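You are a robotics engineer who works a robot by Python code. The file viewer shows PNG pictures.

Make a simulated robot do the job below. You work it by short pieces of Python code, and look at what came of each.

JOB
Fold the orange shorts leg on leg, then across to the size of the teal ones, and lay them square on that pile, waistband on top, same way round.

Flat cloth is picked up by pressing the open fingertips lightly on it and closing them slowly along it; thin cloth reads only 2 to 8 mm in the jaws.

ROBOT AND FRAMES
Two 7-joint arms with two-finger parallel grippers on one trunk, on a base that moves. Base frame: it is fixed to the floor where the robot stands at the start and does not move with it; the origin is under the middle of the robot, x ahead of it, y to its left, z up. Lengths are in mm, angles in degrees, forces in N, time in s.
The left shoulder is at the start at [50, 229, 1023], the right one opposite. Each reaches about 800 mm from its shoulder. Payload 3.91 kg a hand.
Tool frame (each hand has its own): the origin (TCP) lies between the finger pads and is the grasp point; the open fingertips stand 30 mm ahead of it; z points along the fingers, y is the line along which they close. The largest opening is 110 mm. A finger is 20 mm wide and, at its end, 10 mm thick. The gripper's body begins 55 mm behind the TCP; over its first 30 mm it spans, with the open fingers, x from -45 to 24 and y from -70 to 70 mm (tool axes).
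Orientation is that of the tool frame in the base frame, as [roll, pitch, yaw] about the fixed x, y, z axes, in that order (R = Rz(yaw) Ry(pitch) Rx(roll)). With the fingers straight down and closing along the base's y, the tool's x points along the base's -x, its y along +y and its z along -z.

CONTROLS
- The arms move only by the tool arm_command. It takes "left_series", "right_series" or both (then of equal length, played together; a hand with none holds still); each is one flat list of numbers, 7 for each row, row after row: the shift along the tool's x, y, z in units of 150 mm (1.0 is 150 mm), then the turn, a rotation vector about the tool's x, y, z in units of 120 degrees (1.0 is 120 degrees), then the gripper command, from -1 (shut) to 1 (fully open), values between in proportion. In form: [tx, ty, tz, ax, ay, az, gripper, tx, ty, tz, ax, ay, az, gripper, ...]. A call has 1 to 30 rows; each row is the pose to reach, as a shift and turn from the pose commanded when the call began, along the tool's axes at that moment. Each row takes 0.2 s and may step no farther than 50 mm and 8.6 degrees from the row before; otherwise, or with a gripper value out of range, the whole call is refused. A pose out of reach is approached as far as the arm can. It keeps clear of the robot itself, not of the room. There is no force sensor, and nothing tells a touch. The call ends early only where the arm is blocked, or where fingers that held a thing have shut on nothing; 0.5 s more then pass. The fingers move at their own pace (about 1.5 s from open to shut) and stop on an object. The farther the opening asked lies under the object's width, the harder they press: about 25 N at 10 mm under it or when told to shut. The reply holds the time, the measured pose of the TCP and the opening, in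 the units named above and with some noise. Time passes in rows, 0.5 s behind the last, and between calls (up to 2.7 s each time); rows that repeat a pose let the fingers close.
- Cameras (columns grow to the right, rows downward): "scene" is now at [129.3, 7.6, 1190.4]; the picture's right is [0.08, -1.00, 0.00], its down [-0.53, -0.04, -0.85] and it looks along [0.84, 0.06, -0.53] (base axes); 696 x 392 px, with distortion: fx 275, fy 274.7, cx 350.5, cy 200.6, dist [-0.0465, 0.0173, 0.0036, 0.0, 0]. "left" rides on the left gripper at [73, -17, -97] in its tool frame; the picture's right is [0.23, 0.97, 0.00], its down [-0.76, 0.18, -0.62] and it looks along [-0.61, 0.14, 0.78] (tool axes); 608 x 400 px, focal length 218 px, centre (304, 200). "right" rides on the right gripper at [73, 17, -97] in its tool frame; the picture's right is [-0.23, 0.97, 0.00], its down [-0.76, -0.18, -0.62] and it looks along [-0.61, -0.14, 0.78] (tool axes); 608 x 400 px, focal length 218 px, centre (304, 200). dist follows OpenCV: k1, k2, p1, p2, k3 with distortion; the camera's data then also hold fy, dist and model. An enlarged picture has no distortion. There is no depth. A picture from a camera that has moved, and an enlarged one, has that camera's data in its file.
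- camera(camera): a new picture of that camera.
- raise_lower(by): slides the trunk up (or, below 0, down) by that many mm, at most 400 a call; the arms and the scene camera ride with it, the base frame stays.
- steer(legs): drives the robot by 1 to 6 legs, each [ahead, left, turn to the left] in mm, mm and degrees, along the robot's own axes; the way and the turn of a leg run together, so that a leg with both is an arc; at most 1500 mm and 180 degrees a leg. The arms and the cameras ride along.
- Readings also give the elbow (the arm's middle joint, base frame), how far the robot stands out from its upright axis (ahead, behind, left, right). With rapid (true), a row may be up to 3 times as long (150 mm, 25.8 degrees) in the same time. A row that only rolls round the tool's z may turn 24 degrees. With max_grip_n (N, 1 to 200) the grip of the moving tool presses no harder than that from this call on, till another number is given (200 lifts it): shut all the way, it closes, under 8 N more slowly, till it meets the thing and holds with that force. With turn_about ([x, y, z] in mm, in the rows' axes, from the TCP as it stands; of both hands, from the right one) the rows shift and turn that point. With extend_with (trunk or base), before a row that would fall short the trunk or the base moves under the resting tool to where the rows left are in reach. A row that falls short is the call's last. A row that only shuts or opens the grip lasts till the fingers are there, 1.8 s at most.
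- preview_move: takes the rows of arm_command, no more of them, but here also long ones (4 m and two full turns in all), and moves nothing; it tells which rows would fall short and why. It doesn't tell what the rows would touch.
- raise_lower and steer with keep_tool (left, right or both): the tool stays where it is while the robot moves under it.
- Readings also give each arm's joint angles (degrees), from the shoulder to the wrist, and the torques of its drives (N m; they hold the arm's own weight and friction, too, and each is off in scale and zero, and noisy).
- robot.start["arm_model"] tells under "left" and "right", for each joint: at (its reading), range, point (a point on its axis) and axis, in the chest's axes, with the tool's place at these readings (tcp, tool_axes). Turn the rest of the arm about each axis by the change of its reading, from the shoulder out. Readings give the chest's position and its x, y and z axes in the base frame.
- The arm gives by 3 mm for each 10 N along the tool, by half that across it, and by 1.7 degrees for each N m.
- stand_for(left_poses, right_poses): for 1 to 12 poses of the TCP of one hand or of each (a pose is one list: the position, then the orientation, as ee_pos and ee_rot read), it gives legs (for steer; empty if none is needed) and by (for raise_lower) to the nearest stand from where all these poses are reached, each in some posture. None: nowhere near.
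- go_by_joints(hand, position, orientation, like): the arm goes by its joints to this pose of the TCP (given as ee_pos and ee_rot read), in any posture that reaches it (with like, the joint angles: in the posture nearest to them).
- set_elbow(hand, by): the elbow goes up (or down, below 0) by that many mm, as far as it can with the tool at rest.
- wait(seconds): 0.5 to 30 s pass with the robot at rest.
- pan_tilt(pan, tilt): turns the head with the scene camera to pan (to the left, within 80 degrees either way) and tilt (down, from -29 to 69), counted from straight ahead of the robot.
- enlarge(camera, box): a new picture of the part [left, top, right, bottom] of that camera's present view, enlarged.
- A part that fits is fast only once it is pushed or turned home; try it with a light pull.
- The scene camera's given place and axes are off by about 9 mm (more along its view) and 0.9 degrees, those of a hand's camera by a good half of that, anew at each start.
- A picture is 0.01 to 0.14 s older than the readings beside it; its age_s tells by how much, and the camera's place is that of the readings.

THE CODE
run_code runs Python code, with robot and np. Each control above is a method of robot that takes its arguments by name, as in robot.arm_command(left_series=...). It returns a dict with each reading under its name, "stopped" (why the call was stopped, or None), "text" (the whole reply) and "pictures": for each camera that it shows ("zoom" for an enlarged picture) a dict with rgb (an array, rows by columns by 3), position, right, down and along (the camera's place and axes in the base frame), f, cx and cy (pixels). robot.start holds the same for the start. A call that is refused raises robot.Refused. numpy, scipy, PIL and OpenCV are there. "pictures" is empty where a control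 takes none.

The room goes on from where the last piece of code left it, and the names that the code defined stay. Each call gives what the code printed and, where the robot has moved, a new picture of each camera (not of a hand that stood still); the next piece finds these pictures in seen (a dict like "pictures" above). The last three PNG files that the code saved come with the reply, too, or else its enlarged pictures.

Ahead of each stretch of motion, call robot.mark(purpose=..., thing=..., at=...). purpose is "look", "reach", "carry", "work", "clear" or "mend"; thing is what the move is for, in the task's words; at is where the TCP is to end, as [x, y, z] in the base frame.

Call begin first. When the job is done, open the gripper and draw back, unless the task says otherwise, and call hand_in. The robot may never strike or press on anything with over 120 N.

Request:
begin()

```text
The code runs in /workdir/runs/start0.
clock: 0.0
left_ee_pos: [360.5, 214.5, 1118.3]
left_ee_rot: [180.0, 0.3, 179.9]
left_width: 109.9
left_joint angles: [153.6, 43.4, -118.2, 100.4, 135.5, -102.0, 50.3]
left_joint torques: [8.39, -3.31, 2.66, -3.18, -0.08, -0.07, 0.0]
left_elbow: [164.0, 428.9, 1231.0]
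right_ee_pos: [319.1, -142.9, 1123.4]
right_ee_rot: [179.7, 0.1, -179.8]
right_width: 109.9
right_joint angles: [152.7, 36.9, -109.6, 104.5, -38.1, 98.9, -117.1]
right_joint torques: [8.95, -1.17, 4.15, -4.3, 0.05, -0.11, 0.02]
right_elbow: [175.2, -399.9, 1250.1]
trunk travel left (down, up): [-243.0, 260.0]
robot x, y, heading: [-4.3, 3.6, -0.1]
stands out: [410.0, 300.0, 500.0, 470.0]
chest position: [-0.1, -0.0, 1022.8]
chest axes: [[1.0, 0.0, 0.0], [0.0, 1.0, 0.0], [0.0, 0.0, 1.0]]
head pan, tilt: [4.3, 32.2]
at 0 s; pictures: scene, right, left
```

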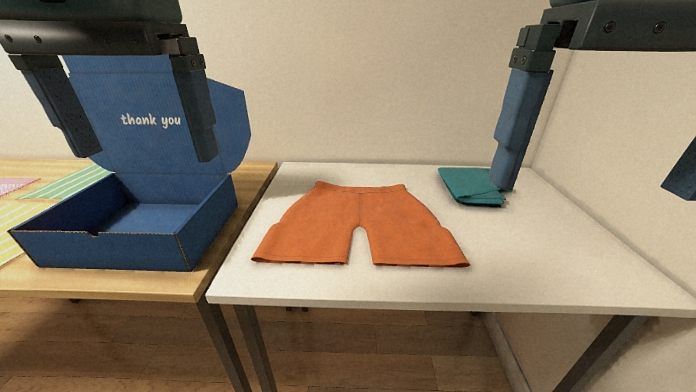

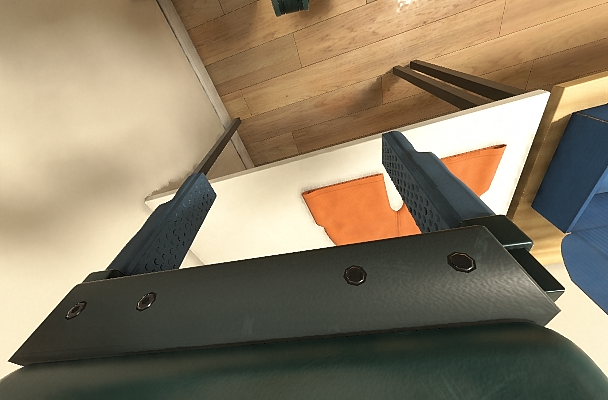

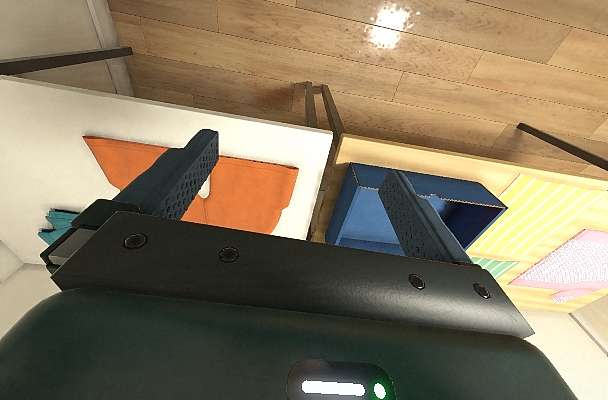

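```python
import pprint
s=robot.start
print(s.keys())
for k,p in s['pictures'].items():
    print(k,{a:(b if a!='rgb' else b.shape) for a,b in p.items()})
pprint.pprint(s['arm_model'])
z1=robot.enlarge(camera='scene',box=[235,160,485,290])
z2=robot.enlarge(camera='scene',box=[420,150,540,220])
print(z1['text'])
for z in (z1,z2):
    for k,p in z['pictures'].items():
        print(k,{a:(b if a!='rgb' else b.shape) for a,b in p.items()})
```

```text
dict_keys(['stopped', 'text', 'clock', 'left_ee_pos', 'left_ee_rot', 'left_width', 'left_joint angles', 'left_joint torques', 'left_elbow', 'right_ee_pos', 'right_ee_rot', 'right_width', 'right_joint angles', 'right_joint torques', 'right_elbow', 'trunk travel left (down, up)', 'robot x, y, heading', 'stands out', 'chest position', 'chest axes', 'head pan, tilt', 'pictures', 'arm_model'])
scene {'position': array([ 129.3,    7.6, 1190.4]), 'right': array([ 0.0756, -0.9971,  0.    ]), 'down': array([-0.5307, -0.0402, -0.8466]), 'along': array([ 0.8442,  0.064 , -0.5322]), 'f': 275.0, 'cx': 350.5, 'cy': 200.6, 'fy': 274.7, 'dist': array([-0.0465,  0.0173,  0.0036,  0.    ,  0.    ]), 'model': 'radial', 'age_s': 0.105, 'rgb': (392, 696, 3)}
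right {'position': array([ 245.6, -126.7, 1220.1]), 'right': array([0.2235, 0.9747, 0.0056]), 'down': array([ 0.7616, -0.1782,  0.623 ]), 'along': array([ 0.6083, -0.1349, -0.7822]), 'f': 218.1, 'cx': 304.0, 'cy': 200.0, 'age_s': 0.089, 'rgb': (400, 608, 3)}
left {'position': array([ 287.2,  196.8, 1215.2]), 'right': array([-2.266e-01,  9.740e-01, -1.000e-04]), 'down': array([0.7584, 0.1765, 0.6274]), 'along': array([ 0.6111,  0.142 , -0.7787]), 'f': 218.1, 'cx': 304.0, 'cy': 200.0, 'age_s': 0.102, 'rgb': (400, 608, 3)}
{'left': {'at': [153.64, 43.43, -118.17, 100.39, 135.49, -101.97, 50.3],
          'axis': [[0.0, -1.0, 0.0],
                   [-0.896, 0.0, 0.444],
                   [-0.3224, -0.6875, -0.6507],
                   [0.6458, 0.3428, -0.6822],
                   [-0.6226, 0.7537, -0.2107],
                   [-0.7704, -0.6376, -0.0044],
                   [-0.0055, -0.0003, 1.0]],
          'point': [[50.0, 164.6, 0.0],
                    [50.0, 229.0, 0.0],
                    [80.0, 292.9, 60.5],
                    [163.8, 429.3, 208.4],
                    [232.4, 368.2, 242.6],
                    [359.4, 214.4, 285.6],
                    [359.7, 214.4, 230.6]],
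          'range': [[-66.0, 170.0],
                    [-23.0, 147.0],
                    [-147.0, 147.0],
                    [2.0, 144.0],
                    [-164.0, 164.0],
                    [-115.0, 115.0],
                    [-172.0, 172.0]],
          'slides': [False, False, False, False, False, False, False],
          'tcp': [360.4, 214.5, 95.6],
          'tool_axes': [[-1.0, 0.0015, -0.0055],
                        [0.0015, 1.0, 0.0003],
                        [0.0055, 0.0003, -1.0]]},
 'right': {'at': [152.75, 36.86, -109.6, 104.53, -38.13, 98.88, -117.11],
           'axis': [[0.0, -1.0, 0.0],
                    [0.889, 0.0, -0.4579],
                    [0.3664, -0.5998, 0.7113],
                    [-0.7453, 0.2684, 0.6103],
                    [0.4473, 0.8801, 0.1592],
                    [-0.8916, 0.4529, 0.0009],
                    [0.0013, 0.0047, -1.0]],
           'point': [[50.0, -164.6, 0.0],
                     [50.0, -229.0, 0.0],
                     [84.1, -284.8, 66.2],
                     [174.7, -399.9, 227.5],
                     [227.6, -323.2, 258.3],
                     [318.8, -143.7, 290.7],
                     [318.9, -143.4, 235.7]],
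           'range': [[-66.0, 170.0],
                     [-23.0, 147.0],
                     [-147.0, 147.0],
                     [2.0, 144.0],
                     [-164.0, 164.0],
                     [-115.0, 115.0],
                     [-172.0, 172.0]],
           'slides': [False, False, False, False, False, False, False],
           'tcp': [319.1, -142.8, 100.7],
           'tool_axes': [[-1.0, -0.0031, -0.0014],
                         [-0.0031, 1.0, 0.0047],
                         [0.0013, 0.0047, -1.0]]}}
2.75 times; it has an f, cx and cy of its own
zoom {'position': array([ 129.3,    7.6, 1190.4]), 'right': array([ 0.0756, -0.9971,  0.    ]), 'down': array([-0.5307, -0.0402, -0.8466]), 'along': array([ 0.8442,  0.064 , -0.5322]), 'f': 756.9, 'cx': 321.1, 'cy': 127.6, 'age_s': 0.105, 'rgb': (390, 696, 3)}
zoom {'position': array([ 129.3,    7.6, 1190.4]), 'right': array([ 0.0756, -0.9971,  0.    ]), 'down': array([-0.5307, -0.0402, -0.8466]), 'along': array([ 0.8442,  0.064 , -0.5322]), 'f': 1494.4, 'cx': -367.6, 'cy': 284.0, 'age_s': 0.105, 'rgb': (390, 696, 3)}
at 0 s; pictures: 002_zoom.png, 003_zoom.png
```

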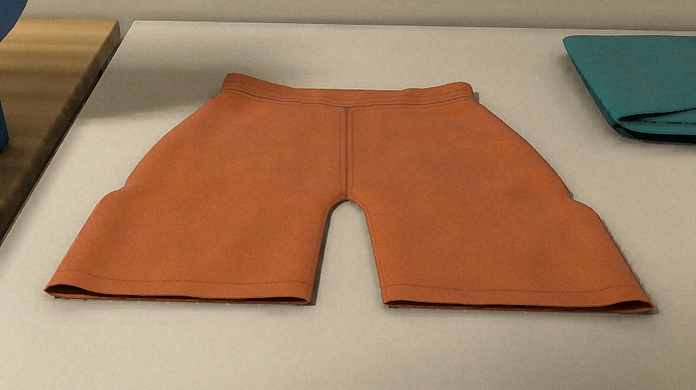

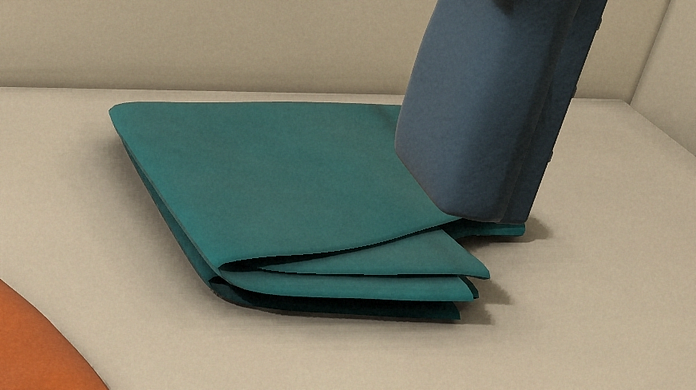

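```python
import cv2
from PIL import Image
def ray(p,u,v):
    if 'dist' in p and p['dist'] is not None:
        K=np.array([[p['f'],0,p['cx']],[0,p.get('fy',p['f']),p['cy']],[0,0,1.]])
        x,y=cv2.undistortPoints(np.array([[[u,v]]],float),K,np.array(p['dist'],float))[0,0]
    else:
        x=(u-p['cx'])/p['f']; y=(v-p['cy'])/p['f']
    d=x*np.array(p['right'])+y*np.array(p['down'])+np.array(p['along'])
    return np.array(p['position'],float),d/np.linalg.norm(d)
def onz(p,u,v,z):
    o,d=ray(p,u,v); return o+d*(z-o[2])/d[2]
def proj(p,P):
    q=np.array(P,float)-np.array(p['position'])
    c=np.array([q@p['right'],q@p['down'],q@p['along']])
    if 'dist' in p and p['dist'] is not None:
        K=np.array([[p['f'],0,p['cx']],[0,p.get('fy',p['f']),p['cy']],[0,0,1.]])
        return cv2.projectPoints(c[None],np.zeros(3),np.zeros(3),K,np.array(p['dist'],float))[0][0,0]
    return np.array([p['cx']+p['f']*c[0]/c[2],p['cy']+p['f']*c[1]/c[2]])
def tri(obs):
    A=np.zeros((3,3));b=np.zeros(3)
    for p,u,v in obs:
        o,d=ray(p,u,v);M=np.eye(3)-np.outer(d,d);A+=M;b+=M@o
    X=np.linalg.solve(A,b)
    return X,[np.round(proj(p,X)-[u,v],1) for p,u,v in obs]
P0=s['pictures']
def crop(p,box,k,name):
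    im=Image.fromarray(p['rgb']).crop(box); im=im.resize((im.width*k,im.height*k),Image.BICUBIC); im.save(name)
zl=robot.enlarge(camera='left',box=[60,100,360,260])
zr=robot.enlarge(camera='right',box=[280,70,580,260])
zs=robot.enlarge(camera='scene',box=[180,150,480,320])
for z in (zl,zr,zs):
    for k,p in z['pictures'].items():
        print(k,{a:(b if a!='rgb' else b.shape) for a,b in p.items()})
```

```text
zoom {'position': array([ 287.2,  196.8, 1215.2]), 'right': array([-2.266e-01,  9.740e-01, -1.000e-04]), 'down': array([0.7584, 0.1765, 0.6274]), 'along': array([ 0.6111,  0.142 , -0.7787]), 'f': 441.9, 'cx': 494.5, 'cy': 240.5, 'age_s': 0.102, 'rgb': (400, 608, 3)}
zoom {'position': array([ 245.6, -126.7, 1220.1]), 'right': array([0.2235, 0.9747, 0.0056]), 'down': array([ 0.7616, -0.1782,  0.623 ]), 'along': array([ 0.6083, -0.1349, -0.7822]), 'f': 441.9, 'cx': 48.6, 'cy': 270.9, 'age_s': 0.089, 'rgb': (400, 608, 3)}
zoom {'position': array([ 129.3,    7.6, 1190.4]), 'right': array([ 0.0756, -0.9971,  0.    ]), 'down': array([-0.5307, -0.0402, -0.8466]), 'along': array([ 0.8442,  0.064 , -0.5322]), 'f': 618.3, 'cx': 395.6, 'cy': 116.9, 'age_s': 0.105, 'rgb': (390, 696, 3)}
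at 0 s; pictures: 004_zoom.png, 005_zoom.png, 006_zoom.png
```

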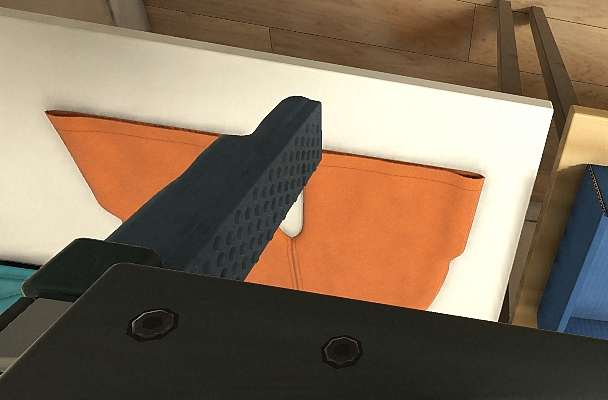

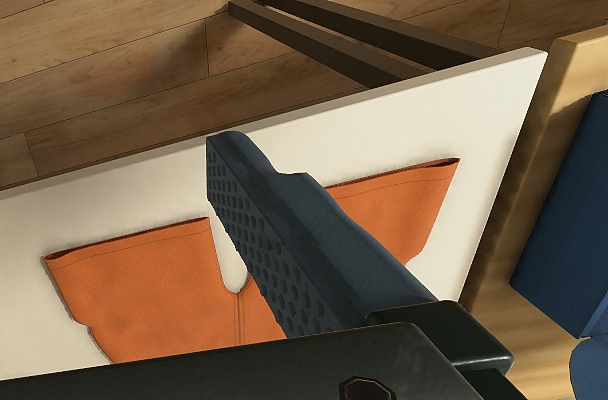

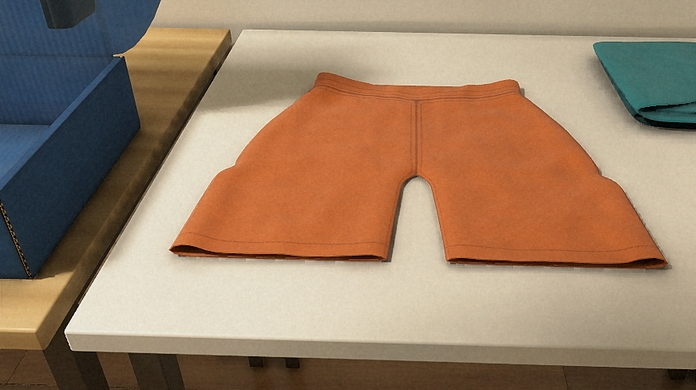

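```python
ZL=zl['pictures']['zoom'];ZR=zr['pictures']['zoom'];ZS=zs['pictures']['zoom'];Z1=z1['pictures']['zoom'];Z2=z2['pictures']['zoom']
print('corner',tri([(ZL,553,109),(ZR,547,54),(ZS,65,333)]))
print('corner LR',tri([(ZL,553,109),(ZR,547,54)]))
print('hemL',tri([(ZL,485,177),(ZR,460,159),(ZS,170,250)]))
print('hemL LR',tri([(ZL,485,177),(ZR,460,159)]))
print('hemR',tri([(ZL,46,112),(ZR,42,258),(ZS,668,264)]))
print('hemR LR',tri([(ZL,46,112),(ZR,42,258)]))
print('crotch',tri([(ZL,293,237),(ZR,237,293),(ZS,416,176)]))
print('crotch LR',tri([(ZL,293,237),(ZR,237,293)]))
```

```text
corner (array([442.53410407, 297.69228033, 780.02860829]), [array([ 3.7, -4. ]), array([-3.9, -0.2]), array([ 3.1, -7. ])])
corner LR (array([442.00950849, 293.38244299, 788.58361993]), [array([ 0.7, -2.1]), array([-0.7,  2.6])])
hemL (array([530.6089546 , 245.22578831, 790.15591112]), [array([ 2.3, -3.3]), array([-3.8, -0.7]), array([ 0.3, -6.3])])
hemL LR (array([528.75504328, 242.78024499, 798.28387503]), [array([ 0.4, -1.3]), array([-0.1,  1.5])])
hemR (array([ 566.91671999, -210.99252167,  773.62089124]), [array([ 3.1, -3.9]), array([-3.6, -1.7]), array([-3.5, -8.5])])
hemR LR (array([ 564.48309662, -205.52378872,  783.84534574]), [array([ 0.3, -1. ]), array([0.1, 0.9])])
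crotch (array([678.71305404,  29.03929013, 776.96222554]), [array([ 1.4, -2.6]), array([-3.8, -2.6]), array([-2.2, -7.1])])
crotch LR (array([674.99797663,  30.67823694, 786.45286378]), [array([-0.1,  0.1]), array([ 0. , -0.1])])
at 0 s; pictures: none, as the robot has not moved
```

```python
np.set_printoptions(precision=1,suppress=True)
for z in (770,780):
  print('z',z)
  for n,(u,v) in dict(hemLo=(44,291),hemLi=(311,302),hemRi=(384,303),hemRo=(655,309),crotch=(347,200),wL=(226,74),wR=(471,84),wLb=(221,92),wRb=(475,100),notchL=(124,187),notchR=(574,198),midw=(348,89)).items():
    print(n,onz(Z1,u,v,z+5))
  for n,(u,v,dz) in dict(tFL=(110,107,25),tNL=(218,268,25),tNLb=(218,298,0),tNR=(490,277,15),tNRb=(460,322,0),tNR2=(525,235,5),tFR=(402,106,25),tblFR=(628,100,0)).items():
    print(n,onz(Z2,u,v,z+dz))
  print('table',[onz(ZS,u,v,z) for u,v in [(65,333),(243,30),(695,349)]])
def topdown(p,z,x0,x1,y0,y1,sc=1.5,name=None,grid=50):
    H=int((x1-x0)*sc);W=int((y1-y0)*sc)
    xs=x1-(np.arange(H)+.5)/sc; ys=y1-(np.arange(W)+.5)/sc
    X,Y=np.meshgrid(xs,ys,indexing='ij')
    q=np.stack([X,Y,np.full_like(X,z)],-1)-np.array(p['position'])
    a=q@np.array(p['right']);b=q@np.array(p['down']);c=q@np.array(p['along'])
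    c=np.where(c<1,1e-3,c)
    x=a/c;y=b/c
    if p.get('dist') is not None:
        k1,k2,p1,p2,k3=p['dist'];r2=x*x+y*y;f=1+k1*r2+k2*r2*r2+k3*r2**3
        x,y=x*f+2*p1*x*y+p2*(r2+2*x*x),y*f+p1*(r2+2*y*y)+2*p2*x*y
    u=p['cx']+p['f']*x;v=p['cy']+p.get('fy',p['f'])*y
    im=cv2.remap(np.ascontiguousarray(p['rgb']),u.astype(np.float32),v.astype(np.float32),cv2.INTER_CUBIC)
    if grid:
        ov=im.copy()
        for gx in range(int(np.ceil(x0/grid))*grid,int(x1)+1,grid):
            r=int((x1-gx)*sc);cv2.line(ov,(0,r),(W,r),(255,255,255),1);cv2.putText(im,str(gx),(2,r-2),0,.4,(0,0,255),1);cv2.putText(ov,str(gx),(2,r-2),0,.4,(0,0,255),1)
        for gy in range(int(np.ceil(y0/grid))*grid,int(y1)+1,grid):
            c_=int((y1-gy)*sc);cv2.line(ov,(c_,0),(c_,H),(255,255,255),1);cv2.putText(im,str(gy),(c_+2,H-4),0,.4,(0,0,255),1);cv2.putText(ov,str(gy),(c_+2,H-4),0,.4,(0,0,255),1)
        im=cv2.addWeighted(im,.7,ov,.3,0)
    if name: Image.fromarray(im).save(name)
    return im
zz=robot.enlarge(camera='scene',box=[230,140,560,320])['pictures']['zoom']
topdown(zz,780,420,1120,-600,350,1.1,'td.png');
```

```text
z 770
hemLo [537.1 251.8 775. ]
hemLi [541.1  46.5 775. ]
hemRi [544.2  -8.5 775. ]
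hemRo [ 553.3 -210.2  775. ]
crotch [668.6  25.2 775. ]
wL [896.6 176.6 775. ]
wR [ 893.8 -105.1  775. ]
wLb [854.1 174.4 775. ]
wRb [ 857.6 -106.1  775. ]
notchL [672.5 230.  775. ]
notchR [ 686.9 -178.   775. ]
midw [871.7  33.6 775. ]
tFL [ 981.8 -221.2  795. ]
tNL [ 794.1 -239.   795. ]
tNLb [ 805.6 -247.   770. ]
tNR [ 812.4 -382.3  785. ]
tNRb [ 791.8 -363.8  770. ]
tNR2 [ 876.  -429.1  775. ]
tFR [ 996.8 -400.   795. ]
tblFR [1072.2 -577.2  770. ]
table [array([443.2, 303.6, 770. ]), array([1045.1,  328.8,  770. ]), array([ 466.4, -207. ,  770. ])]
z 780
hemLo [527.3 246.  785. ]
hemLi [531.2  45.5 785. ]
hemRi [534.2  -8.1 785. ]
hemRo [ 543.1 -205.   785. ]
crotch [655.6  24.8 785. ]
wL [878.1 172.5 785. ]
wR [ 875.4 -102.4  785. ]
wLb [836.7 170.4 785. ]
wRb [ 840.  -103.4  785. ]
notchL [659.5 224.6 785. ]
notchR [ 673.5 -173.5  785. ]
midw [853.8  33.  785. ]
tFL [ 960.2 -215.4  805. ]
tNL [ 777.2 -232.8  805. ]
tNLb [ 789.5 -240.9  780. ]
tNR [ 795.5 -372.7  795. ]
tNRb [ 776. -355.  780.]
tNR2 [ 858.  -418.5  785. ]
tFR [ 974.8 -389.7  805. ]
tblFR [1049.8 -563.3  780. ]
table [array([435.7, 296.6, 780. ]), array([1023.3,  321.2,  780. ]), array([ 458.4, -201.9,  780. ])]
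at 0 s; pictures: td.png
```

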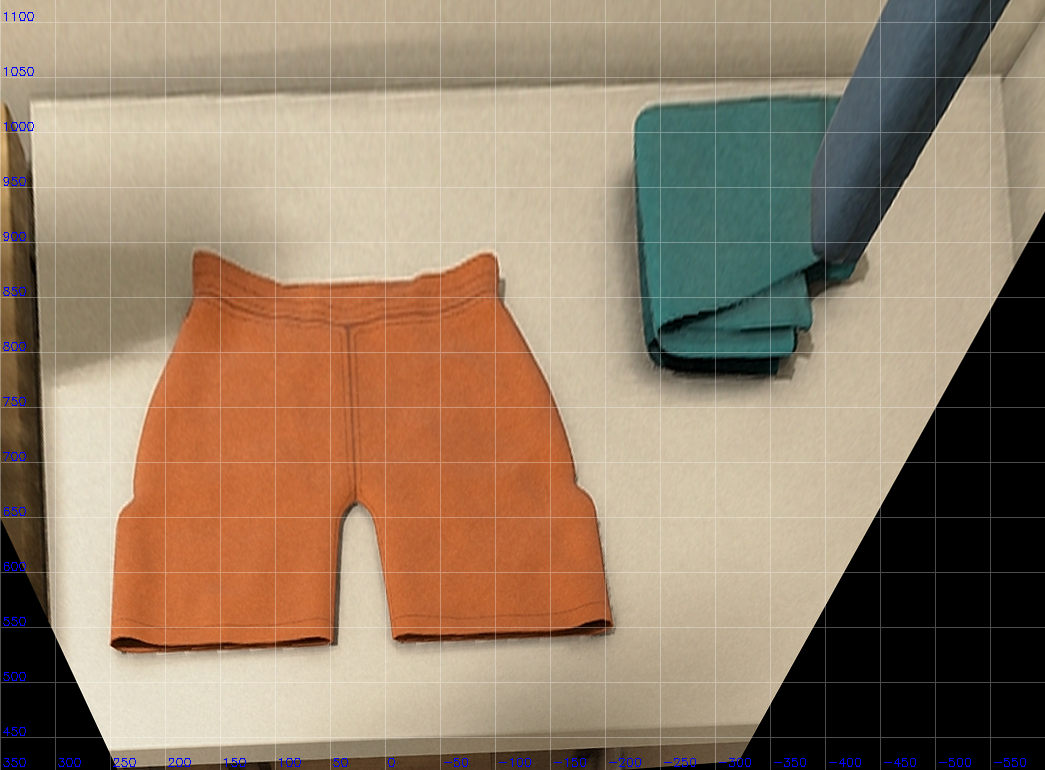

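```python
zt=robot.enlarge(camera='scene',box=[430,160,520,215])['pictures']['zoom']
im=zt['rgb'].astype(float)
im=np.clip((im/255)**0.6*255,0,255).astype(np.uint8)
Image.fromarray(im).resize((1392,780),Image.BICUBIC).save('teal.png')
zl2=robot.enlarge(camera='left',box=[20,190,120,260])['pictures']['zoom']
Image.fromarray(zl2['rgb']).save('teal_l.png')
```

```text
at 0 s; pictures: teal.png, teal_l.png
```

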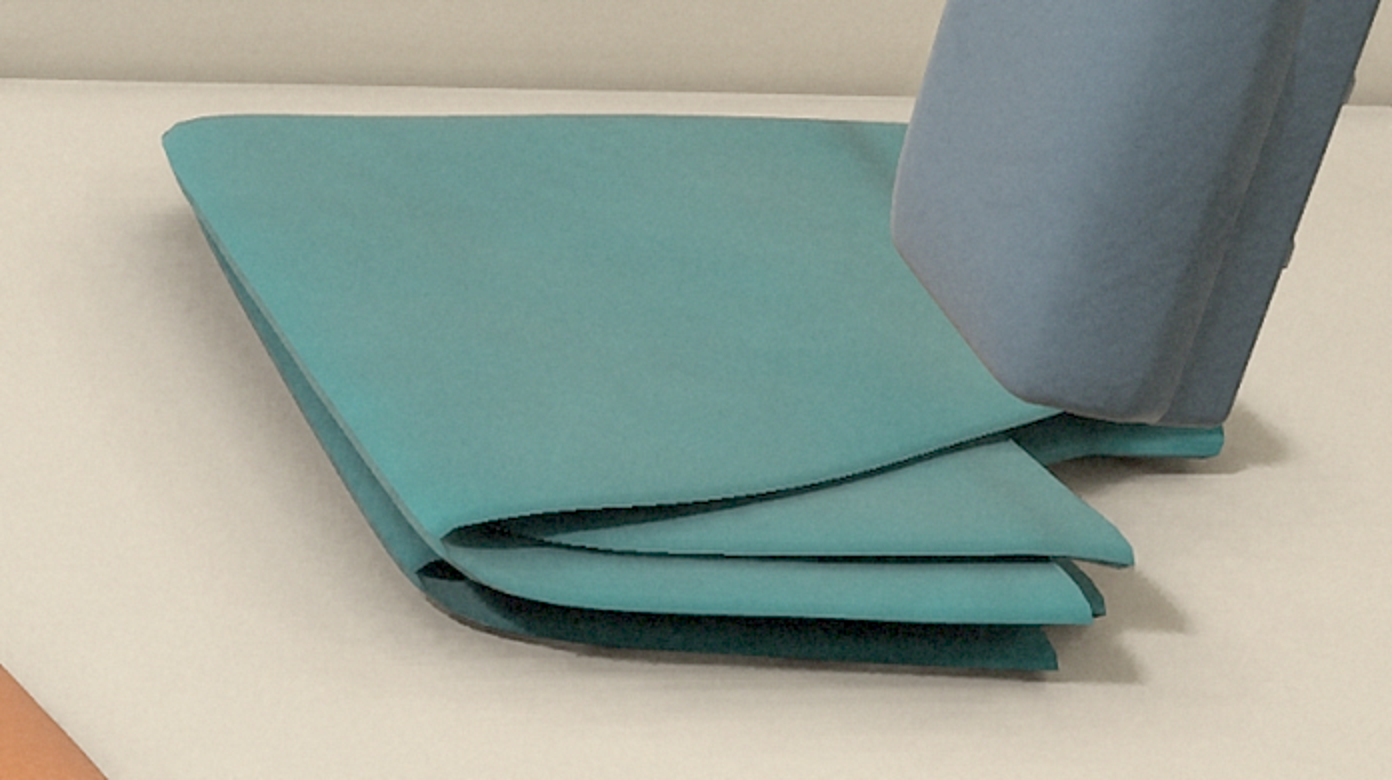

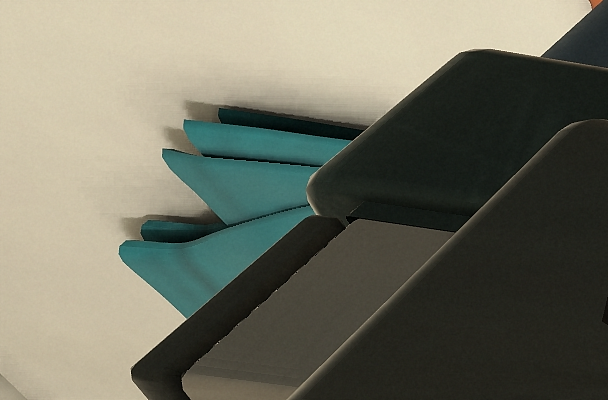

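```python
from scipy.spatial.transform import Rotation as Rot
for z in (0,100,200,300): print(z,onz(P0['right'],290,14,z))
ZL2=zl2
print('teal hem top',tri([(ZL2,162,151),(zt,1132/2,555/2)]))
print('teal hem mid',tri([(ZL2,184,122),(zt,1092/2,620/2)]))
print('teal hem low',tri([(ZL2,218,110),(zt,1056/2,668/2)]))
print('teal waist low',tri([(ZL2,141,226),(zt,1222/2,445/2)]))
for z in (800,810,820): print('teal waist top',onz(ZL2,120,246,z))
print('legs floor', onz(P0['right'],394,70,0), onz(P0['right'],412,66,0), onz(P0['right'],238,120,0))
print('wall', onz(P0['right'],160,5,0), onz(P0['right'],245,160,0))
def pose(p,R): return list(map(float,p))+list(map(float,Rot.from_matrix(R).as_euler('xyz',degrees=True)))
D=np.diag([-1.,1,-1])
def Rz(a): return Rot.from_euler('z',a,degrees=True).as_matrix()
def Ry(a): return Rot.from_euler('y',a,degrees=True).as_matrix()
def Rx(a): return Rot.from_euler('x',a,degrees=True).as_matrix()
r=robot.stand_for(left_poses=[pose([855,-95,810],D),pose([855,30,930],D),pose([855,165,815],D)],right_poses=[pose([560,-195,810],D),pose([550,25,1000],D),pose([545,235,815],D)])
print(r['text'])
r=robot.stand_for(right_poses=[pose([855,-95,810],D),pose([855,30,930],D),pose([855,165,815],D)],left_poses=[pose([560,-195,810],D),pose([550,25,1000],D),pose([545,235,815],D)])
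print(r['text'])
r=robot.stand_for(right_poses=[pose([900,-240,840],D),pose([900,-400,1000],D)])
print(r['text'])
r=robot.stand_for(right_poses=[pose([980,-240,840],D),pose([980,-400,1000],D)])
print(r['text'])
```

```text
0 [ 194.  -168.9    0. ]
100 [ 198.2 -165.5  100. ]
200 [ 202.5 -162.   200. ]
300 [ 206.7 -158.6  300. ]
teal hem top (array([ 848.3, -402.6,  771.2]), [array([11.6, -8.9]), array([  6.1, -11.8])])
teal hem mid (array([ 829.7, -388.7,  766.5]), [array([12.3, -9.4]), array([  6.6, -12.8])])
teal hem low (array([ 834.5, -387.7,  751.8]), [array([12.5, -9.8]), array([  6.9, -13.4])])
teal waist low (array([ 932.6, -461.8,  753.6]), [array([ 13.8, -11.1]), array([  7.1, -14.3])])
teal waist top [ 896.3 -423.   800. ]
teal waist top [ 881.7 -408.1  810. ]
teal waist top [ 867.  -393.2  820. ]
legs floor [506.9 269.2   0. ] [509.2 353.3   0. ] [ 560.5 -566.     0. ]
wall [  45.5 -689.2    0. ] [ 800.2 -623.8    0. ]
legs: None
by: None
legs: None
by: None
legs: [[300.0, -75.0, 0.0], [0.0, 0.0, 15.0]]
by: 100.0
legs: [[225.0, -225.0, 0.0], [0.0, 0.0, 60.0]]
by: 100.0
at 0 s; pictures: scene
```

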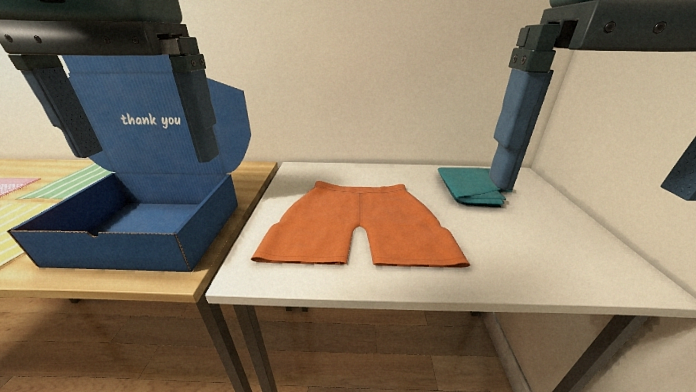

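```python
from scipy.optimize import least_squares
AM=s['arm_model']
def rodr(a,t):
    K=np.array([[0,-a[2],a[1]],[a[2],0,-a[0]],[-a[1],a[0],0]]);return np.eye(3)+np.sin(t)*K+(1-np.cos(t))*K@K
AX={h:[np.array(a)/np.linalg.norm(a) for a in AM[h]['axis']] for h in AM}
PT={h:np.array(AM[h]['point']) for h in AM}
def fk(h,q,full=False):
    m=AM[h];R=np.eye(3);t=np.zeros(3);pts=[];axs=[]
    for i in range(7):
        pts.append(R@PT[h][i]+t);axs.append(R@AX[h][i])
        Ri=rodr(AX[h][i],np.radians(q[i]-m['at'][i]));ti=PT[h][i]-Ri@PT[h][i]
        t=R@ti+t;R=R@Ri
    p=R@np.array(m['tcp'])+t;Rt=R@np.array(m['tool_axes']).T
    return (p,Rt,np.array(pts),np.array(axs)) if full else (p,Rt)
def ik(h,p,R,q0,w=0.02):
    lo,hi=np.array(AM[h]['range']).T
    def f(q):
        a,b=fk(h,q);return np.r_[a-p,3*np.degrees(Rot.from_matrix(b@R.T).as_rotvec()),w*(q-q0)]
    r=least_squares(f,np.clip(q0,lo+3.1,hi-3.1),bounds=(lo+3,hi-3),max_nfev=60)
    return r.x,np.linalg.norm(r.fun[:6])
print(fk('left',s['left_joint angles']),fk('right',s['right_joint angles']))
for h in AM:
    print(np.linalg.norm(PT[h][3]-PT[h][1]),np.linalg.norm(PT[h][5]-PT[h][3]),np.linalg.norm(PT[h][5]-AM[h]['tcp']))
def test(h,base,poses,q0=None,verbose=True):
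    bx,by,bth,cz=base;q=np.array(AM[h]['at'] if q0 is None else q0,float);out=[]
    for p,R in poses:
        pl=Rz(-bth)@(np.array(p,float)-[bx,by,cz]);Rl=Rz(-bth)@R
        q,e=ik(h,pl,Rl,q)
        pts=fk(h,q,True)[2]
        el=Rz(bth)@pts[3]+[bx,by,cz];wr=Rz(bth)@pts[5]+[bx,by,cz]
        out.append((q,e,el,wr))
        if verbose: print(h,np.array(p),'err %.1f'%e,'q',np.round(q),'el',np.round(el),'wr',np.round(wr))
    return out
base=(260,40,0,1073)
test('left',base,[([855,-95,810],Ry(-20)@D),([855,30,930],Ry(-20)@D),([855,165,815],Ry(-20)@D)])
test('right',base,[([560,-195,810],D),([550,25,1000],D),([545,235,815],D)])
test('right',base,[([855,-95,810],Ry(-20)@D),([855,30,930],Ry(-20)@D),([855,165,815],Ry(-20)@D)])
test('left',base,[([560,-195,810],D),([550,25,1000],D),([545,235,815],D)]);
for x in (700,750,800,850,900):
    r=robot.stand_for(left_poses=[pose([x,200,810],D)],right_poses=[pose([x,-200,810],D)]);print(x,r['legs'],r['by'])
```

```text
(array([360.4, 214.5,  95.2]), array([[-1.,  0.,  0.],
       [ 0.,  1.,  0.],
       [-0.,  0., -1.]])) (array([ 319.2, -143. ,  100.6]), array([[-1., -0., -0.],
       [-0.,  1.,  0.],
       [-0.,  0., -1.]]))
310.64624575230266 300.6679397607932 190.0026578761466
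310.6656562930637 300.6617534705737 190.0023684062912
left [855 -95 810] err 9.1 q [ 80. -20. -91.  33.  65. -70.  57.] el [ 590.  144. 1023.] wr [782. -84. 988.]
left [855  30 930] err 0.0 q [ 91.   5. -85.  64.  72. -85.  59.] el [ 620.  277. 1082.] wr [ 790.   30. 1109.]
left [855 165 815] err 0.0 q [ 80.  26. -90.  79.  66. -73.  56.] el [ 592.  389. 1025.] wr [790. 165. 994.]
right [ 560 -195  810] err 0.0 q [ 116.   59. -138.  137.  -99.   64. -105.] el [ 470. -448. 1136.] wr [ 560. -195. 1000.]
right [ 550   25 1000] err 0.0 q [ 129.   18. -102.  119.  -56.   74.  -88.] el [ 546. -267. 1260.] wr [ 550.   25. 1190.]
right [545 235 815] err 0.8 q [  75.  -20.  -91.   81. -104.   92.  -79.] el [ 585.  -64. 1000.] wr [ 545.  234. 1005.]
right [855 -95 810] err 0.0 q [ 105.   19. -132.   79.  -86.   47. -120.] el [ 601. -275. 1138.] wr [790. -95. 989.]
right [855  30 930] err 0.0 q [ 112.    4. -121.   68.  -75.   63. -120.] el [ 601. -192. 1182.] wr [ 790.   30. 1109.]
right [855 165 815] err 3.4 q [  81.  -20.  -91.   32. -113.   71. -124.] el [ 591.  -64. 1028.] wr [787. 161. 993.]
left [ 560 -195  810] err 26.5 q [ 74. -20. -90.  78.  73. -86.  98.] el [583. 144. 993.] wr [ 563. -156.  998.]
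left [ 550   25 1000] err 0.0 q [  92.    9.  -69.  115.  101. -109.  108.] el [ 619.  300. 1090.] wr [ 550.   25. 1190.]
left [545 235 815] err 0.0 q [ 70.  60. -86. 140.  74. -89.  80.] el [ 474.  527. 1016.] wr [ 545.  235. 1005.]
700 [[225.0, 0.0, 0.0]] 0.0
750 [[225.0, 0.0, 0.0]] 0.0
800 [[300.0, 0.0, 0.0]] 0.0
850 [[300.0, 0.0, 0.0]] 0.0
900 [[300.0, 0.0, 0.0]] 0.0
at 0 s; pictures: scene
```

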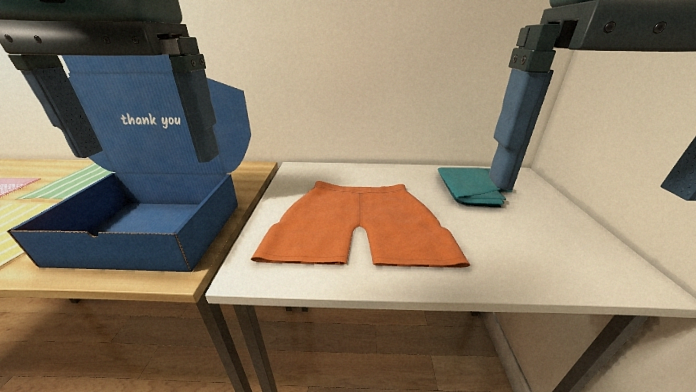

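```python
zb=robot.enlarge(camera='scene',box=[0,40,300,290])['pictures']['zoom']
zb2=robot.enlarge(camera='right',box=[480,60,608,330])['pictures']['zoom']
zb3=robot.enlarge(camera='left',box=[310,120,540,290])['pictures']['zoom']
S0=P0['scene']
for n,(u,v) in dict(frontR=(190,271),frontL=(38,268),farR=(237,208)).items(): print(n,onz(S0,u,v,778))
for z in (840,860,880): print(z,onz(S0,178,232,z),onz(S0,231,173,z))
for (u,v) in [(250,130),(244,90),(240,170),(205,75)]:
    o,d=ray(S0,u,v); print((u,v),[o+d*(x-o[0])/d[0] for x in (750,800,850,900)])
```

```text
frontR [492.9 361.3 778. ]
frontL [476.5 686.7 778. ]
farR [723.2 362.7 778. ]
840 [538.7 394.5 840. ] [809.5 405.  840. ]
860 [515.4 372.4 860. ] [770.7 382.3 860. ]
880 [492.  350.3 880. ] [731.9 359.7 880. ]
(250, 130) [array([750. , 295.5, 987.7]), array([800. , 318.7, 971.4]), array([850. , 341.9, 955.1]), array([900. , 365.1, 938.8])]
(244, 90) [array([ 750. ,  292. , 1079.3]), array([ 800. ,  314.9, 1070.4]), array([ 850. ,  337.8, 1061.4]), array([ 900. ,  360.8, 1052.5])]
(240, 170) [array([750. , 343.4, 880.2]), array([800. , 370.5, 855.2]), array([850. , 397.5, 830.2]), array([900. , 424.6, 805.2])]
(205, 75) [array([ 750. ,  374.8, 1111.1]), array([ 800. ,  404.4, 1104.7]), array([ 850. ,  434. , 1098.3]), array([ 900. ,  463.5, 1091.9])]
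at 0 s; pictures: 021_zoom.png, 022_zoom.png, 023_zoom.png
```

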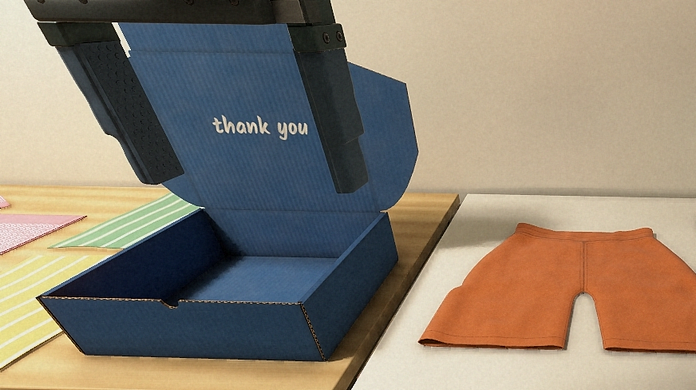

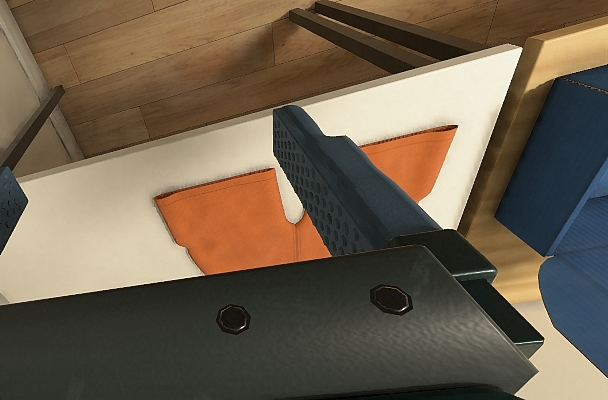

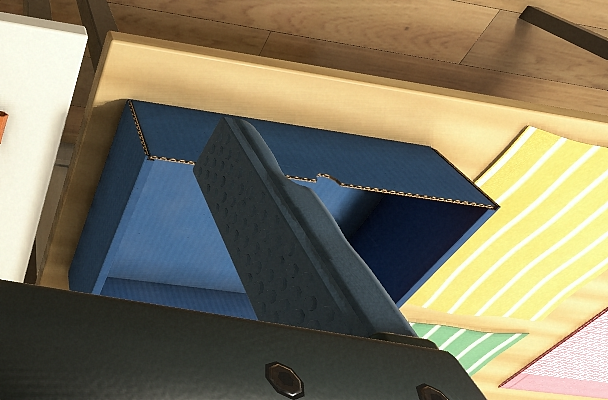

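```python
from scipy.spatial.transform import Slerp
def eul(r): return Rot.from_euler('xyz',r,degrees=True).as_matrix()
def meas(r,h): return np.array(r[h+'_ee_pos'],float),eul(r[h+'_ee_rot'])
CMD={h:meas(s,h) for h in ('left','right')}
def rows(h,poses,frm=None):
    p0,R0=CMD[h] if frm is None else frm;out=[]
    for p,R,w in poses:
        out+=list(R0.T@(np.array(p,float)-p0)/150)+list(np.degrees(Rot.from_matrix(R0.T@R).as_rotvec())/120)+[float(np.clip(w/55-1,-1,1))]
    return [float(x) for x in out]
def tobase(poses,base,cz0=1022.8):
    bx,by,th,cz=base
    return [(Rz(-th)@(np.array(p,float)-[bx,by,cz-cz0]),Rz(-th)@R,w) for p,R,w in poses]
TZ=778.
def fold1(tw=25,th=0,rollw=10,rollh=35,n=8):
    W=[];H=[]
    for a in np.linspace(0,180,n+1):
        c,sn=np.cos(np.radians(a)),np.sin(np.radians(a));f=a/180
        Rw=Rx(-rollw*f)@Ry(-tw)@D;Rh=Rx(-rollh*f)@Ry(-th)@D
        W.append((np.array([838,32-118*c,TZ+5+110*sn+15*f])-30*Rw[:,2],Rw,60))
        H.append((np.array([565,21-208*c,TZ+5+190*sn+15*f])-30*Rh[:,2],Rh,60))
    up=lambda q:(q[0]+[0,0,80],q[1],q[2])
    return [up(W[0])]+W,[up(H[0])]+H
W,H=fold1()
print(W[-1][1])
for base in [(300,-150,20,1073),(300,-120,15,1073),(300,-170,25,1073),(300,-150,20,1023),(300,-150,20,1123)]:
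    r=robot.preview_move(left_series=rows('left',tobase(H,base)),right_series=rows('right',tobase(W,base)))
    print(base,r['text'])
base=(300,-150,20,1073)
test('right',base,[(p,R) for p,R,w in W]);test('left',base,[(p,R) for p,R,w in H]);
```

```text
[[-0.9  0.   0.4]
 [-0.1  1.  -0.2]
 [-0.4 -0.2 -0.9]]
(300, -150, 20, 1073) left hand would fall short: row 1, 2 (row 1: the arm would meet the robot's body; short by 20.0 mm and 1.0 degrees; another posture of the arm reaches the last pose; with extend_with the robot looks for a place from which the rows are in reach)
right hand would fall short: row 9, 10 (row 9: joint 2 at its end (1 is at the shoulder); short by 17.0 mm and 1.0 degrees; no clear posture reaches the last pose from here; it does with the base 100.0 mm ahead and 0.0 to the left; it does with the tool turned by [26.0, -7.0, 12.0] degrees about the base axes; with extend_with the robot looks for a place from which the rows are in reach)
(300, -120, 15, 1073) left hand would fall short: row 1, 2, 3 (row 1: the arm would meet the robot's body; short by 16.0 mm and 1.0 degrees; another posture of the arm reaches the last pose; with extend_with the robot looks for a place from which the rows are in reach)
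right hand would fall short: row 9, 10 (row 9: joint 2 at its end (1 is at the shoulder); short by 16.0 mm and 0.0 degrees; no clear posture reaches the last pose from here; it does with the base 100.0 mm ahead and 0.0 to the left; it does with the tool turned by [27.0, -5.0, 12.0] degrees about the base axes; with extend_with the robot looks for a place from which the rows are in reach)
(300, -170, 25, 1073) left hand would fall short: row 1, 2, 3 (row 1: the arm would meet the robot's body; short by 26.0 mm and 1.0 degrees; another posture of the arm reaches the last pose; with extend_with the robot looks for a place from which the rows are in reach)
right hand would fall short: row 9, 10 (row 9: joint 2 at its end (1 is at the shoulder); short by 7.0 mm and 0.0 degrees; no clear posture reaches the last pose from here; it does with the base 100.0 mm ahead and 0.0 to the left; it does with the tool turned by [26.0, -9.0, 12.0] degrees about the base axes; with extend_with the robot looks for a place from which the rows are in reach)
(300, -150, 20, 1023) left hand would fall short: row 1, 2 (row 1: the arm would meet the robot's body; short by 18.0 mm and 1.0 degrees; another posture of the arm reaches the last pose; with extend_with the robot looks for a place from which the rows are in reach)
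right hand would fall short: row 9, 10 (row 9: joint 2 at its end (1 is at the shoulder); short by 17.0 mm and 1.0 degrees; no clear posture reaches the last pose from here; it does with the base 100.0 mm ahead and 0.0 to the left; it does with the tool turned by [26.0, -7.0, 12.0] degrees about the base axes; with extend_with the robot looks for a place from which the rows are in reach)
(300, -150, 20, 1123) right hand would fall short: row 9, 10 (row 9: joint 2 at its end (1 is at the shoulder); short by 20.0 mm and 1.0 degrees; no clear posture reaches the last pose from here; it does with the base 100.0 mm ahead and 0.0 to the left; it does with the tool turned by [26.0, -7.0, 12.0] degrees about the base axes; with extend_with the robot looks for a place from which the rows are in reach)
right [825.3 -86.  890.2] err 0.0 q [ 118.   21. -128.  102.  -95.   62.  -80.] el [ 708. -350. 1202.] wr [ 745.  -86. 1062.]
right [825.3 -86.  810.2] err 0.0 q [ 109.   19. -132.  100. -105.   57.  -73.] el [ 724. -329. 1158.] wr [745. -86. 982.]
right [825.3 -76.4 854.2] err 0.0 q [ 113.   18. -129.  100.  -99.   61.  -78.] el [ 716. -329. 1180.] wr [ 745.  -73. 1026.]
right [825.3 -50.3 891.7] err 0.0 q [ 116.   15. -125.   95.  -92.   66.  -82.] el [ 709. -311. 1194.] wr [ 745.  -43. 1064.]
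right [825.3 -11.4 917.4] err 0.0 q [ 116.    8. -121.   86.  -87.   71.  -86.] el [ 701. -277. 1197.] wr [ 745.   -0. 1089.]
right [825.3  34.4 927.6] err 0.0 q [ 113.    0. -119.   74.  -84.   74.  -91.] el [ 691. -233. 1187.] wr [ 745.   49. 1099.]
right [825.3  80.1 921. ] err 0.0 q [ 109.   -9. -119.   59.  -83.   77.  -96.] el [ 674. -185. 1162.] wr [ 745.   99. 1092.]
right [825.3 119.  899. ] err 0.0 q [ 102.  -20. -120.   41.  -83.   79. -102.] el [ 649. -138. 1123.] wr [ 745.  141. 1070.]
right [825.3 145.2 865.1] err 13.1 q [  86.  -20.  -90.   36. -120.   86. -105.] el [ 649. -134. 1051.] wr [ 739.  153. 1036.]
right [825.3 154.7 824.8] err 23.7 q [  81.  -20.  -90.   36. -125.   83. -104.] el [ 646. -135. 1026.] wr [735. 151. 996.]
left [ 565. -187.  893.] err 0.0 q [ 130.  -17. -111.  106.  126.  -53.   83.] el [ 519.   55. 1255.] wr [ 565. -187. 1083.]
left [ 565. -187.  813.] err 0.0 q [ 113.  -20. -116.  104.  107.  -53.   93.] el [ 560.   58. 1178.] wr [ 565. -187. 1003.]
left [ 565.  -168.9  887.5] err 0.0 q [ 119.   -9. -107.  111.  112.  -57.   89.] el [ 544.  112. 1214.] wr [ 565. -154. 1077.]
left [ 565.  -121.5  950.8] err 0.0 q [ 122.    7. -102.  118.  117.  -61.   83.] el [ 513.  188. 1234.] wr [ 565.  -93. 1139.]
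left [565.  -51.8 993.4] err 0.0 q [122.  24. -99. 123. 122. -67.  72.] el [ 463.  270. 1226.] wr [ 565.   -9. 1178.]
left [ 565.    30.  1009.1] err 0.0 q [121.  43. -99. 125. 125. -73.  58.] el [ 398.  337. 1194.] wr [ 565.   87. 1190.]
left [565.  111.8 995.8] err 0.0 q [ 117.   58. -101.  123.  124.  -78.   42.] el [ 335.  375. 1152.] wr [ 565.  183. 1172.]
left [565.  181.3 955.5] err 0.0 q [ 111.   68. -105.  117.  123.  -79.   26.] el [ 291.  389. 1117.] wr [ 565.  265. 1126.]
left [565.  228.4 894.7] err 0.0 q [ 103.   72. -109.  110.  122.  -76.   11.] el [ 274.  392. 1093.] wr [ 565.  325. 1058.]
left [565.  246.2 822.6] err 0.0 q [  94.   71. -112.  102.  124.  -69.   -1.] el [ 282.  393. 1073.] wr [565. 355. 978.]
at 0 s; pictures: scene
```

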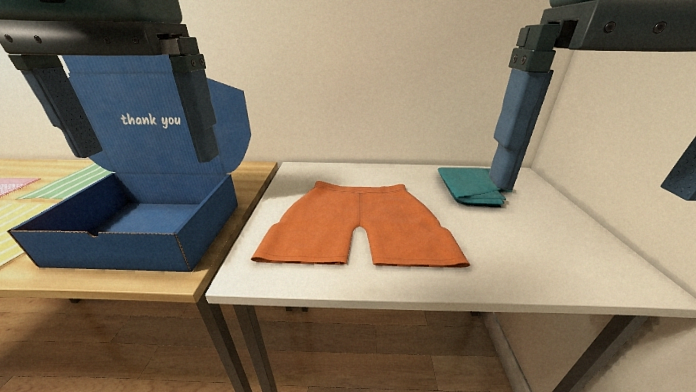

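```python
def fold1(tw=25,th=0,rollw=10,rollh=35,n=8):
    W=[];H=[]
    for a in np.linspace(0,180,n+1):
        c,sn=np.cos(np.radians(a)),np.sin(np.radians(a));f=a/180
        Rw=Rx(-rollw*f)@Ry(-tw)@D;Rh=Rx(-rollh*f)@Ry(-th)@D
        W.append((np.array([838,32-95*c,TZ+2+85*sn+12*f])-30*Rw[:,2],Rw,60))
        H.append((np.array([565,21-182*c,TZ+2+165*sn+12*f])-30*Rh[:,2],Rh,60))
    o=lambda q,d:(q[0]+d,q[1],q[2])
    return [o(W[0],[0,-22,80]),o(W[0],[0,-22,0])]+W,[o(H[0],[0,-22,80]),o(H[0],[0,-22,0])]+H
for tw,rw,base in [(20,10,(295,-140,20,1113)),(25,10,(295,-140,20,1113)),(20,0,(295,-140,20,1113)),(20,10,(295,-120,20,1123)),(20,10,(295,-140,25,1123)),(20,10,(295,-100,15,1133)),(20,15,(300,-110,20,1143))]:
    W,H=fold1(tw,0,rw)
    r=robot.preview_move(left_series=rows('left',tobase(H,base)),right_series=rows('right',tobase(W,base)))
    print(tw,rw,base,r['text'][:420])
```

```text
20 10 (295, -140, 20, 1113) right hand would fall short: row 11 (row 11: joint 2 at its end (1 is at the shoulder); short by 23.0 mm and 1.0 degrees; no clear posture reaches the last pose from here; it does with the base 100.0 mm ahead and 0.0 to the left; it does with the tool turned by [27.0, -8.0, 10.0] degrees about the base axes; with extend_with the robot looks for a place from which the rows are in reach)
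25 10 (295, -140, 20, 1113) right hand would fall short: row 11 (row 11: joint 2 at its end (1 is at the shoulder); short by 7.0 mm and 0.0 degrees; the last pose is in reach with the trunk moved by -50.0 mm; with extend_with the robot looks for a place from which the rows are in reach)
20 0 (295, -140, 20, 1113) every row is in reach
20 10 (295, -120, 20, 1123) every row is in reach
20 10 (295, -140, 25, 1123) left hand would fall short: row 1, 2 (row 1: the arm would meet the robot's body; short by 7.0 mm and 0.0 degrees; another posture of the arm reaches the last pose; with extend_with the robot looks for a place from which the rows are in reach)
20 10 (295, -100, 15, 1133) right hand would fall short: row 11 (row 11: joint 2 at its end (1 is at the shoulder); short by 8.0 mm and 0.0 degrees; the last pose is in reach with the trunk moved by -50.0 mm; with extend_with the robot looks for a place from which the rows are in reach)
20 15 (300, -110, 20, 1143) left hand would fall short: row 1, 2 (row 1: the arm would meet the robot's body; short by 27.0 mm and 1.0 degrees; another posture of the arm reaches the last pose; with extend_with the robot looks for a place from which the rows are in reach)
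right hand would fall short: row 11 (row 11: joint 2 at its end (1 is at the shoulder); short by 8.0 mm and 1.0 degrees; the last pose is in reach with the trunk moved by -50.
at 0 s; pictures: scene
```

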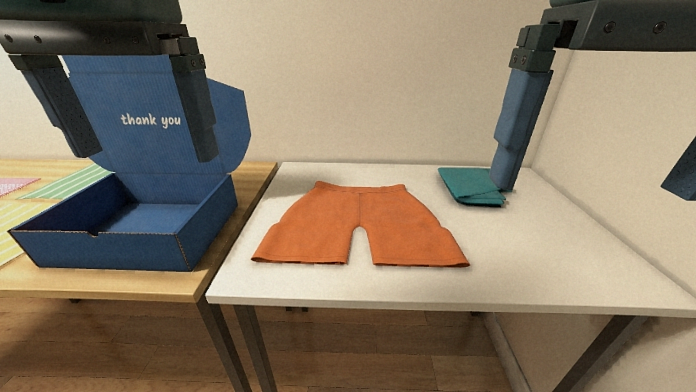

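```python
robot.mark(purpose='reach',thing='orange shorts, right leg edge',at=[565,-185,810])
r=robot.raise_lower(by=95)
print(r['text'])
P1={c:robot.camera(camera=c)['pictures'][c] for c in ('scene','left','right')}
P1z={'shorts':robot.enlarge(camera='scene',box=[230,180,500,340])['pictures']['zoom'],'teal':robot.enlarge(camera='scene',box=[420,175,540,250])['pictures']['zoom']}
def arcleg(d,th,head=0):
    t=np.radians(th);k=1 if abs(t)<1e-6 else np.sin(t/2)/(t/2)
    v=Rz(-head-th/2)[:2,:2]@np.array(d,float)/k
    return [float(v[0]),float(v[1]),float(th)]
leg=arcleg([293,-124],20);print(leg)
r=robot.steer(legs=[leg])
print(r['text']);LAST=r
```

```text
clock: 1.7
left_ee_pos: [360.7, 214.7, 1212.6]
left_ee_rot: [180.0, 0.3, -180.0]
left_width: 109.9
left_joint angles: [153.6, 43.5, -118.2, 100.5, 135.5, -101.9, 50.4]
left_joint torques: [8.73, -3.61, 3.26, -3.54, 0.0, -0.16, -0.02]
left_elbow: [164.0, 429.9, 1326.1]
right_ee_pos: [319.4, -142.8, 1218.0]
right_ee_rot: [179.7, 0.0, -179.8]
right_width: 109.9
right_joint angles: [152.8, 36.9, -109.7, 104.6, -38.1, 98.8, -117.2]
right_joint torques: [9.37, -1.6, 4.65, -4.42, 0.13, -0.03, -0.02]
right_elbow: [174.9, -400.2, 1345.2]
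trunk travel left (down, up): [-338.0, 165.0]
robot x, y, heading: [-4.3, 3.6, -0.1]
stands out: [410.0, 300.0, 500.0, 470.0]
chest position: [-0.0, 0.1, 1117.8]
chest axes: [[1.0, 0.0, -0.0001], [0.0, 1.0, 0.0], [0.0001, 0.0, 1.0]]
head pan, tilt: [4.3, 32.2]
[268.3767611184852, -173.87649737885584, 20.0]
clock: 4.1
left_ee_pos: [561.0, 201.1, 1213.0]
left_ee_rot: [180.0, 0.3, -160.7]
left_width: 109.9
left_joint angles: [153.6, 43.4, -118.1, 100.4, 135.5, -102.0, 50.3]
left_joint torques: [8.47, -2.99, 2.7, -3.07, -0.08, -0.07, -0.02]
left_elbow: [304.0, 338.9, 1326.3]
right_ee_pos: [640.6, -149.5, 1218.4]
right_ee_rot: [179.7, 0.1, -160.4]
right_width: 109.9
right_joint angles: [152.8, 36.8, -109.7, 104.5, -38.1, 98.9, -117.2]
right_joint torques: [8.9, -1.02, 4.48, -4.21, 0.05, -0.14, 0.04]
right_elbow: [589.0, -440.0, 1345.0]
trunk travel left (down, up): [-338.0, 165.0]
robot x, y, heading: [289.2, -123.4, 19.4]
stands out: [410.0, 300.0, 500.0, 470.0]
chest position: [292.0, -120.6, 1117.6]
chest axes: [[0.9433, 0.3318, -0.0003], [-0.3318, 0.9433, 0.0001], [0.0003, 0.0, 1.0]]
head pan, tilt: [4.3, 32.2]
at 4 s; pictures: scene, right, left, 042_zoom.png, 043_zoom.png
```

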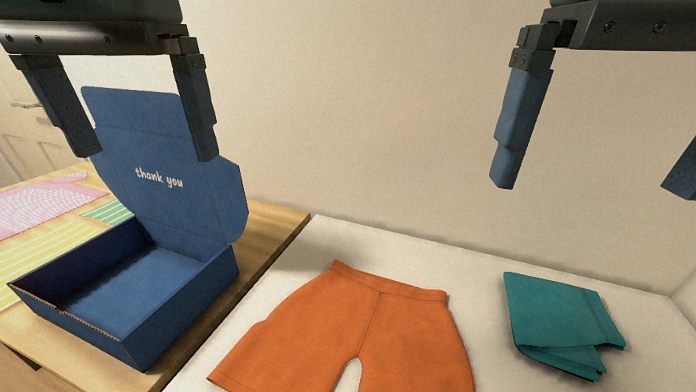

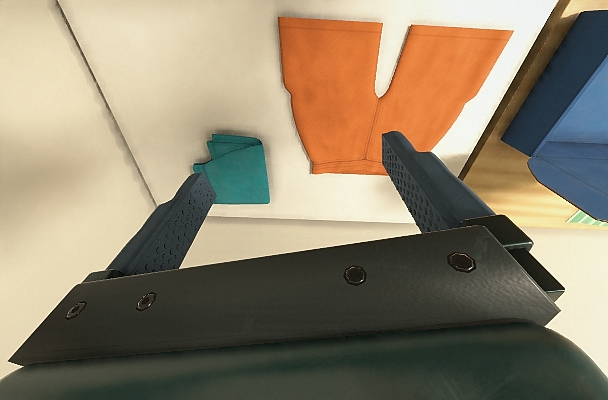

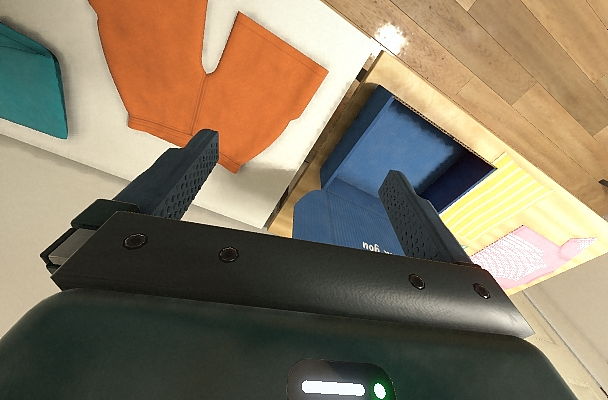

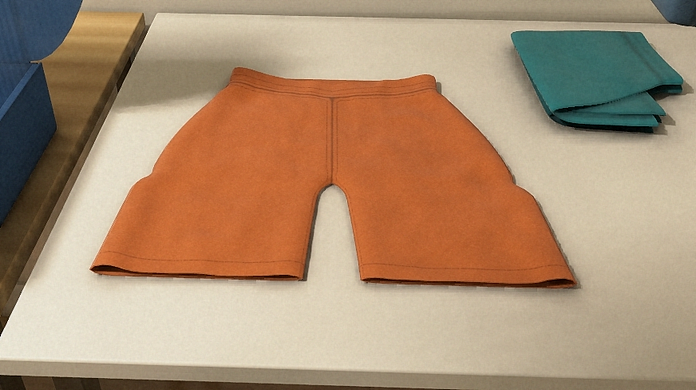

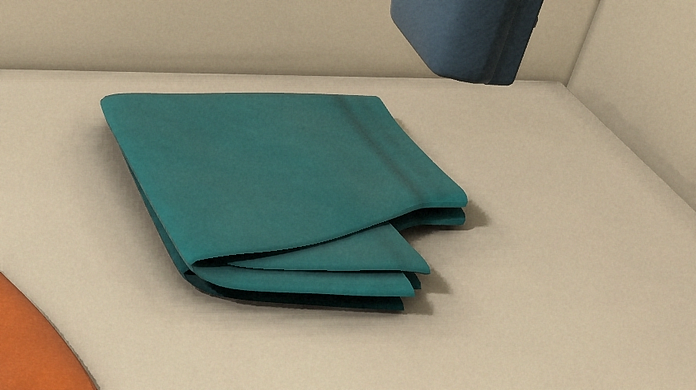

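```python
P2={c:seen[c] for c in ('scene','left','right')}
P2z={'r':robot.enlarge(camera='right',box=[180,0,530,230])['pictures']['zoom'],'l':robot.enlarge(camera='left',box=[0,0,390,240])['pictures']['zoom']}
robot.mark(purpose='look',thing='orange shorts and teal pile',at=LAST['right_ee_pos'])
r=robot.pan_tilt(pan=-12,tilt=58);LAST=r
P3=robot.camera(camera='scene')['pictures']['scene']
Image.fromarray(P2z['r']['rgb']).resize((1216,800),Image.BICUBIC).save('a.png')
Image.fromarray(P2z['l']['rgb']).resize((1216,800),Image.BICUBIC).save('b.png')
```

```text
at 5 s; pictures: scene, a.png, b.png
```

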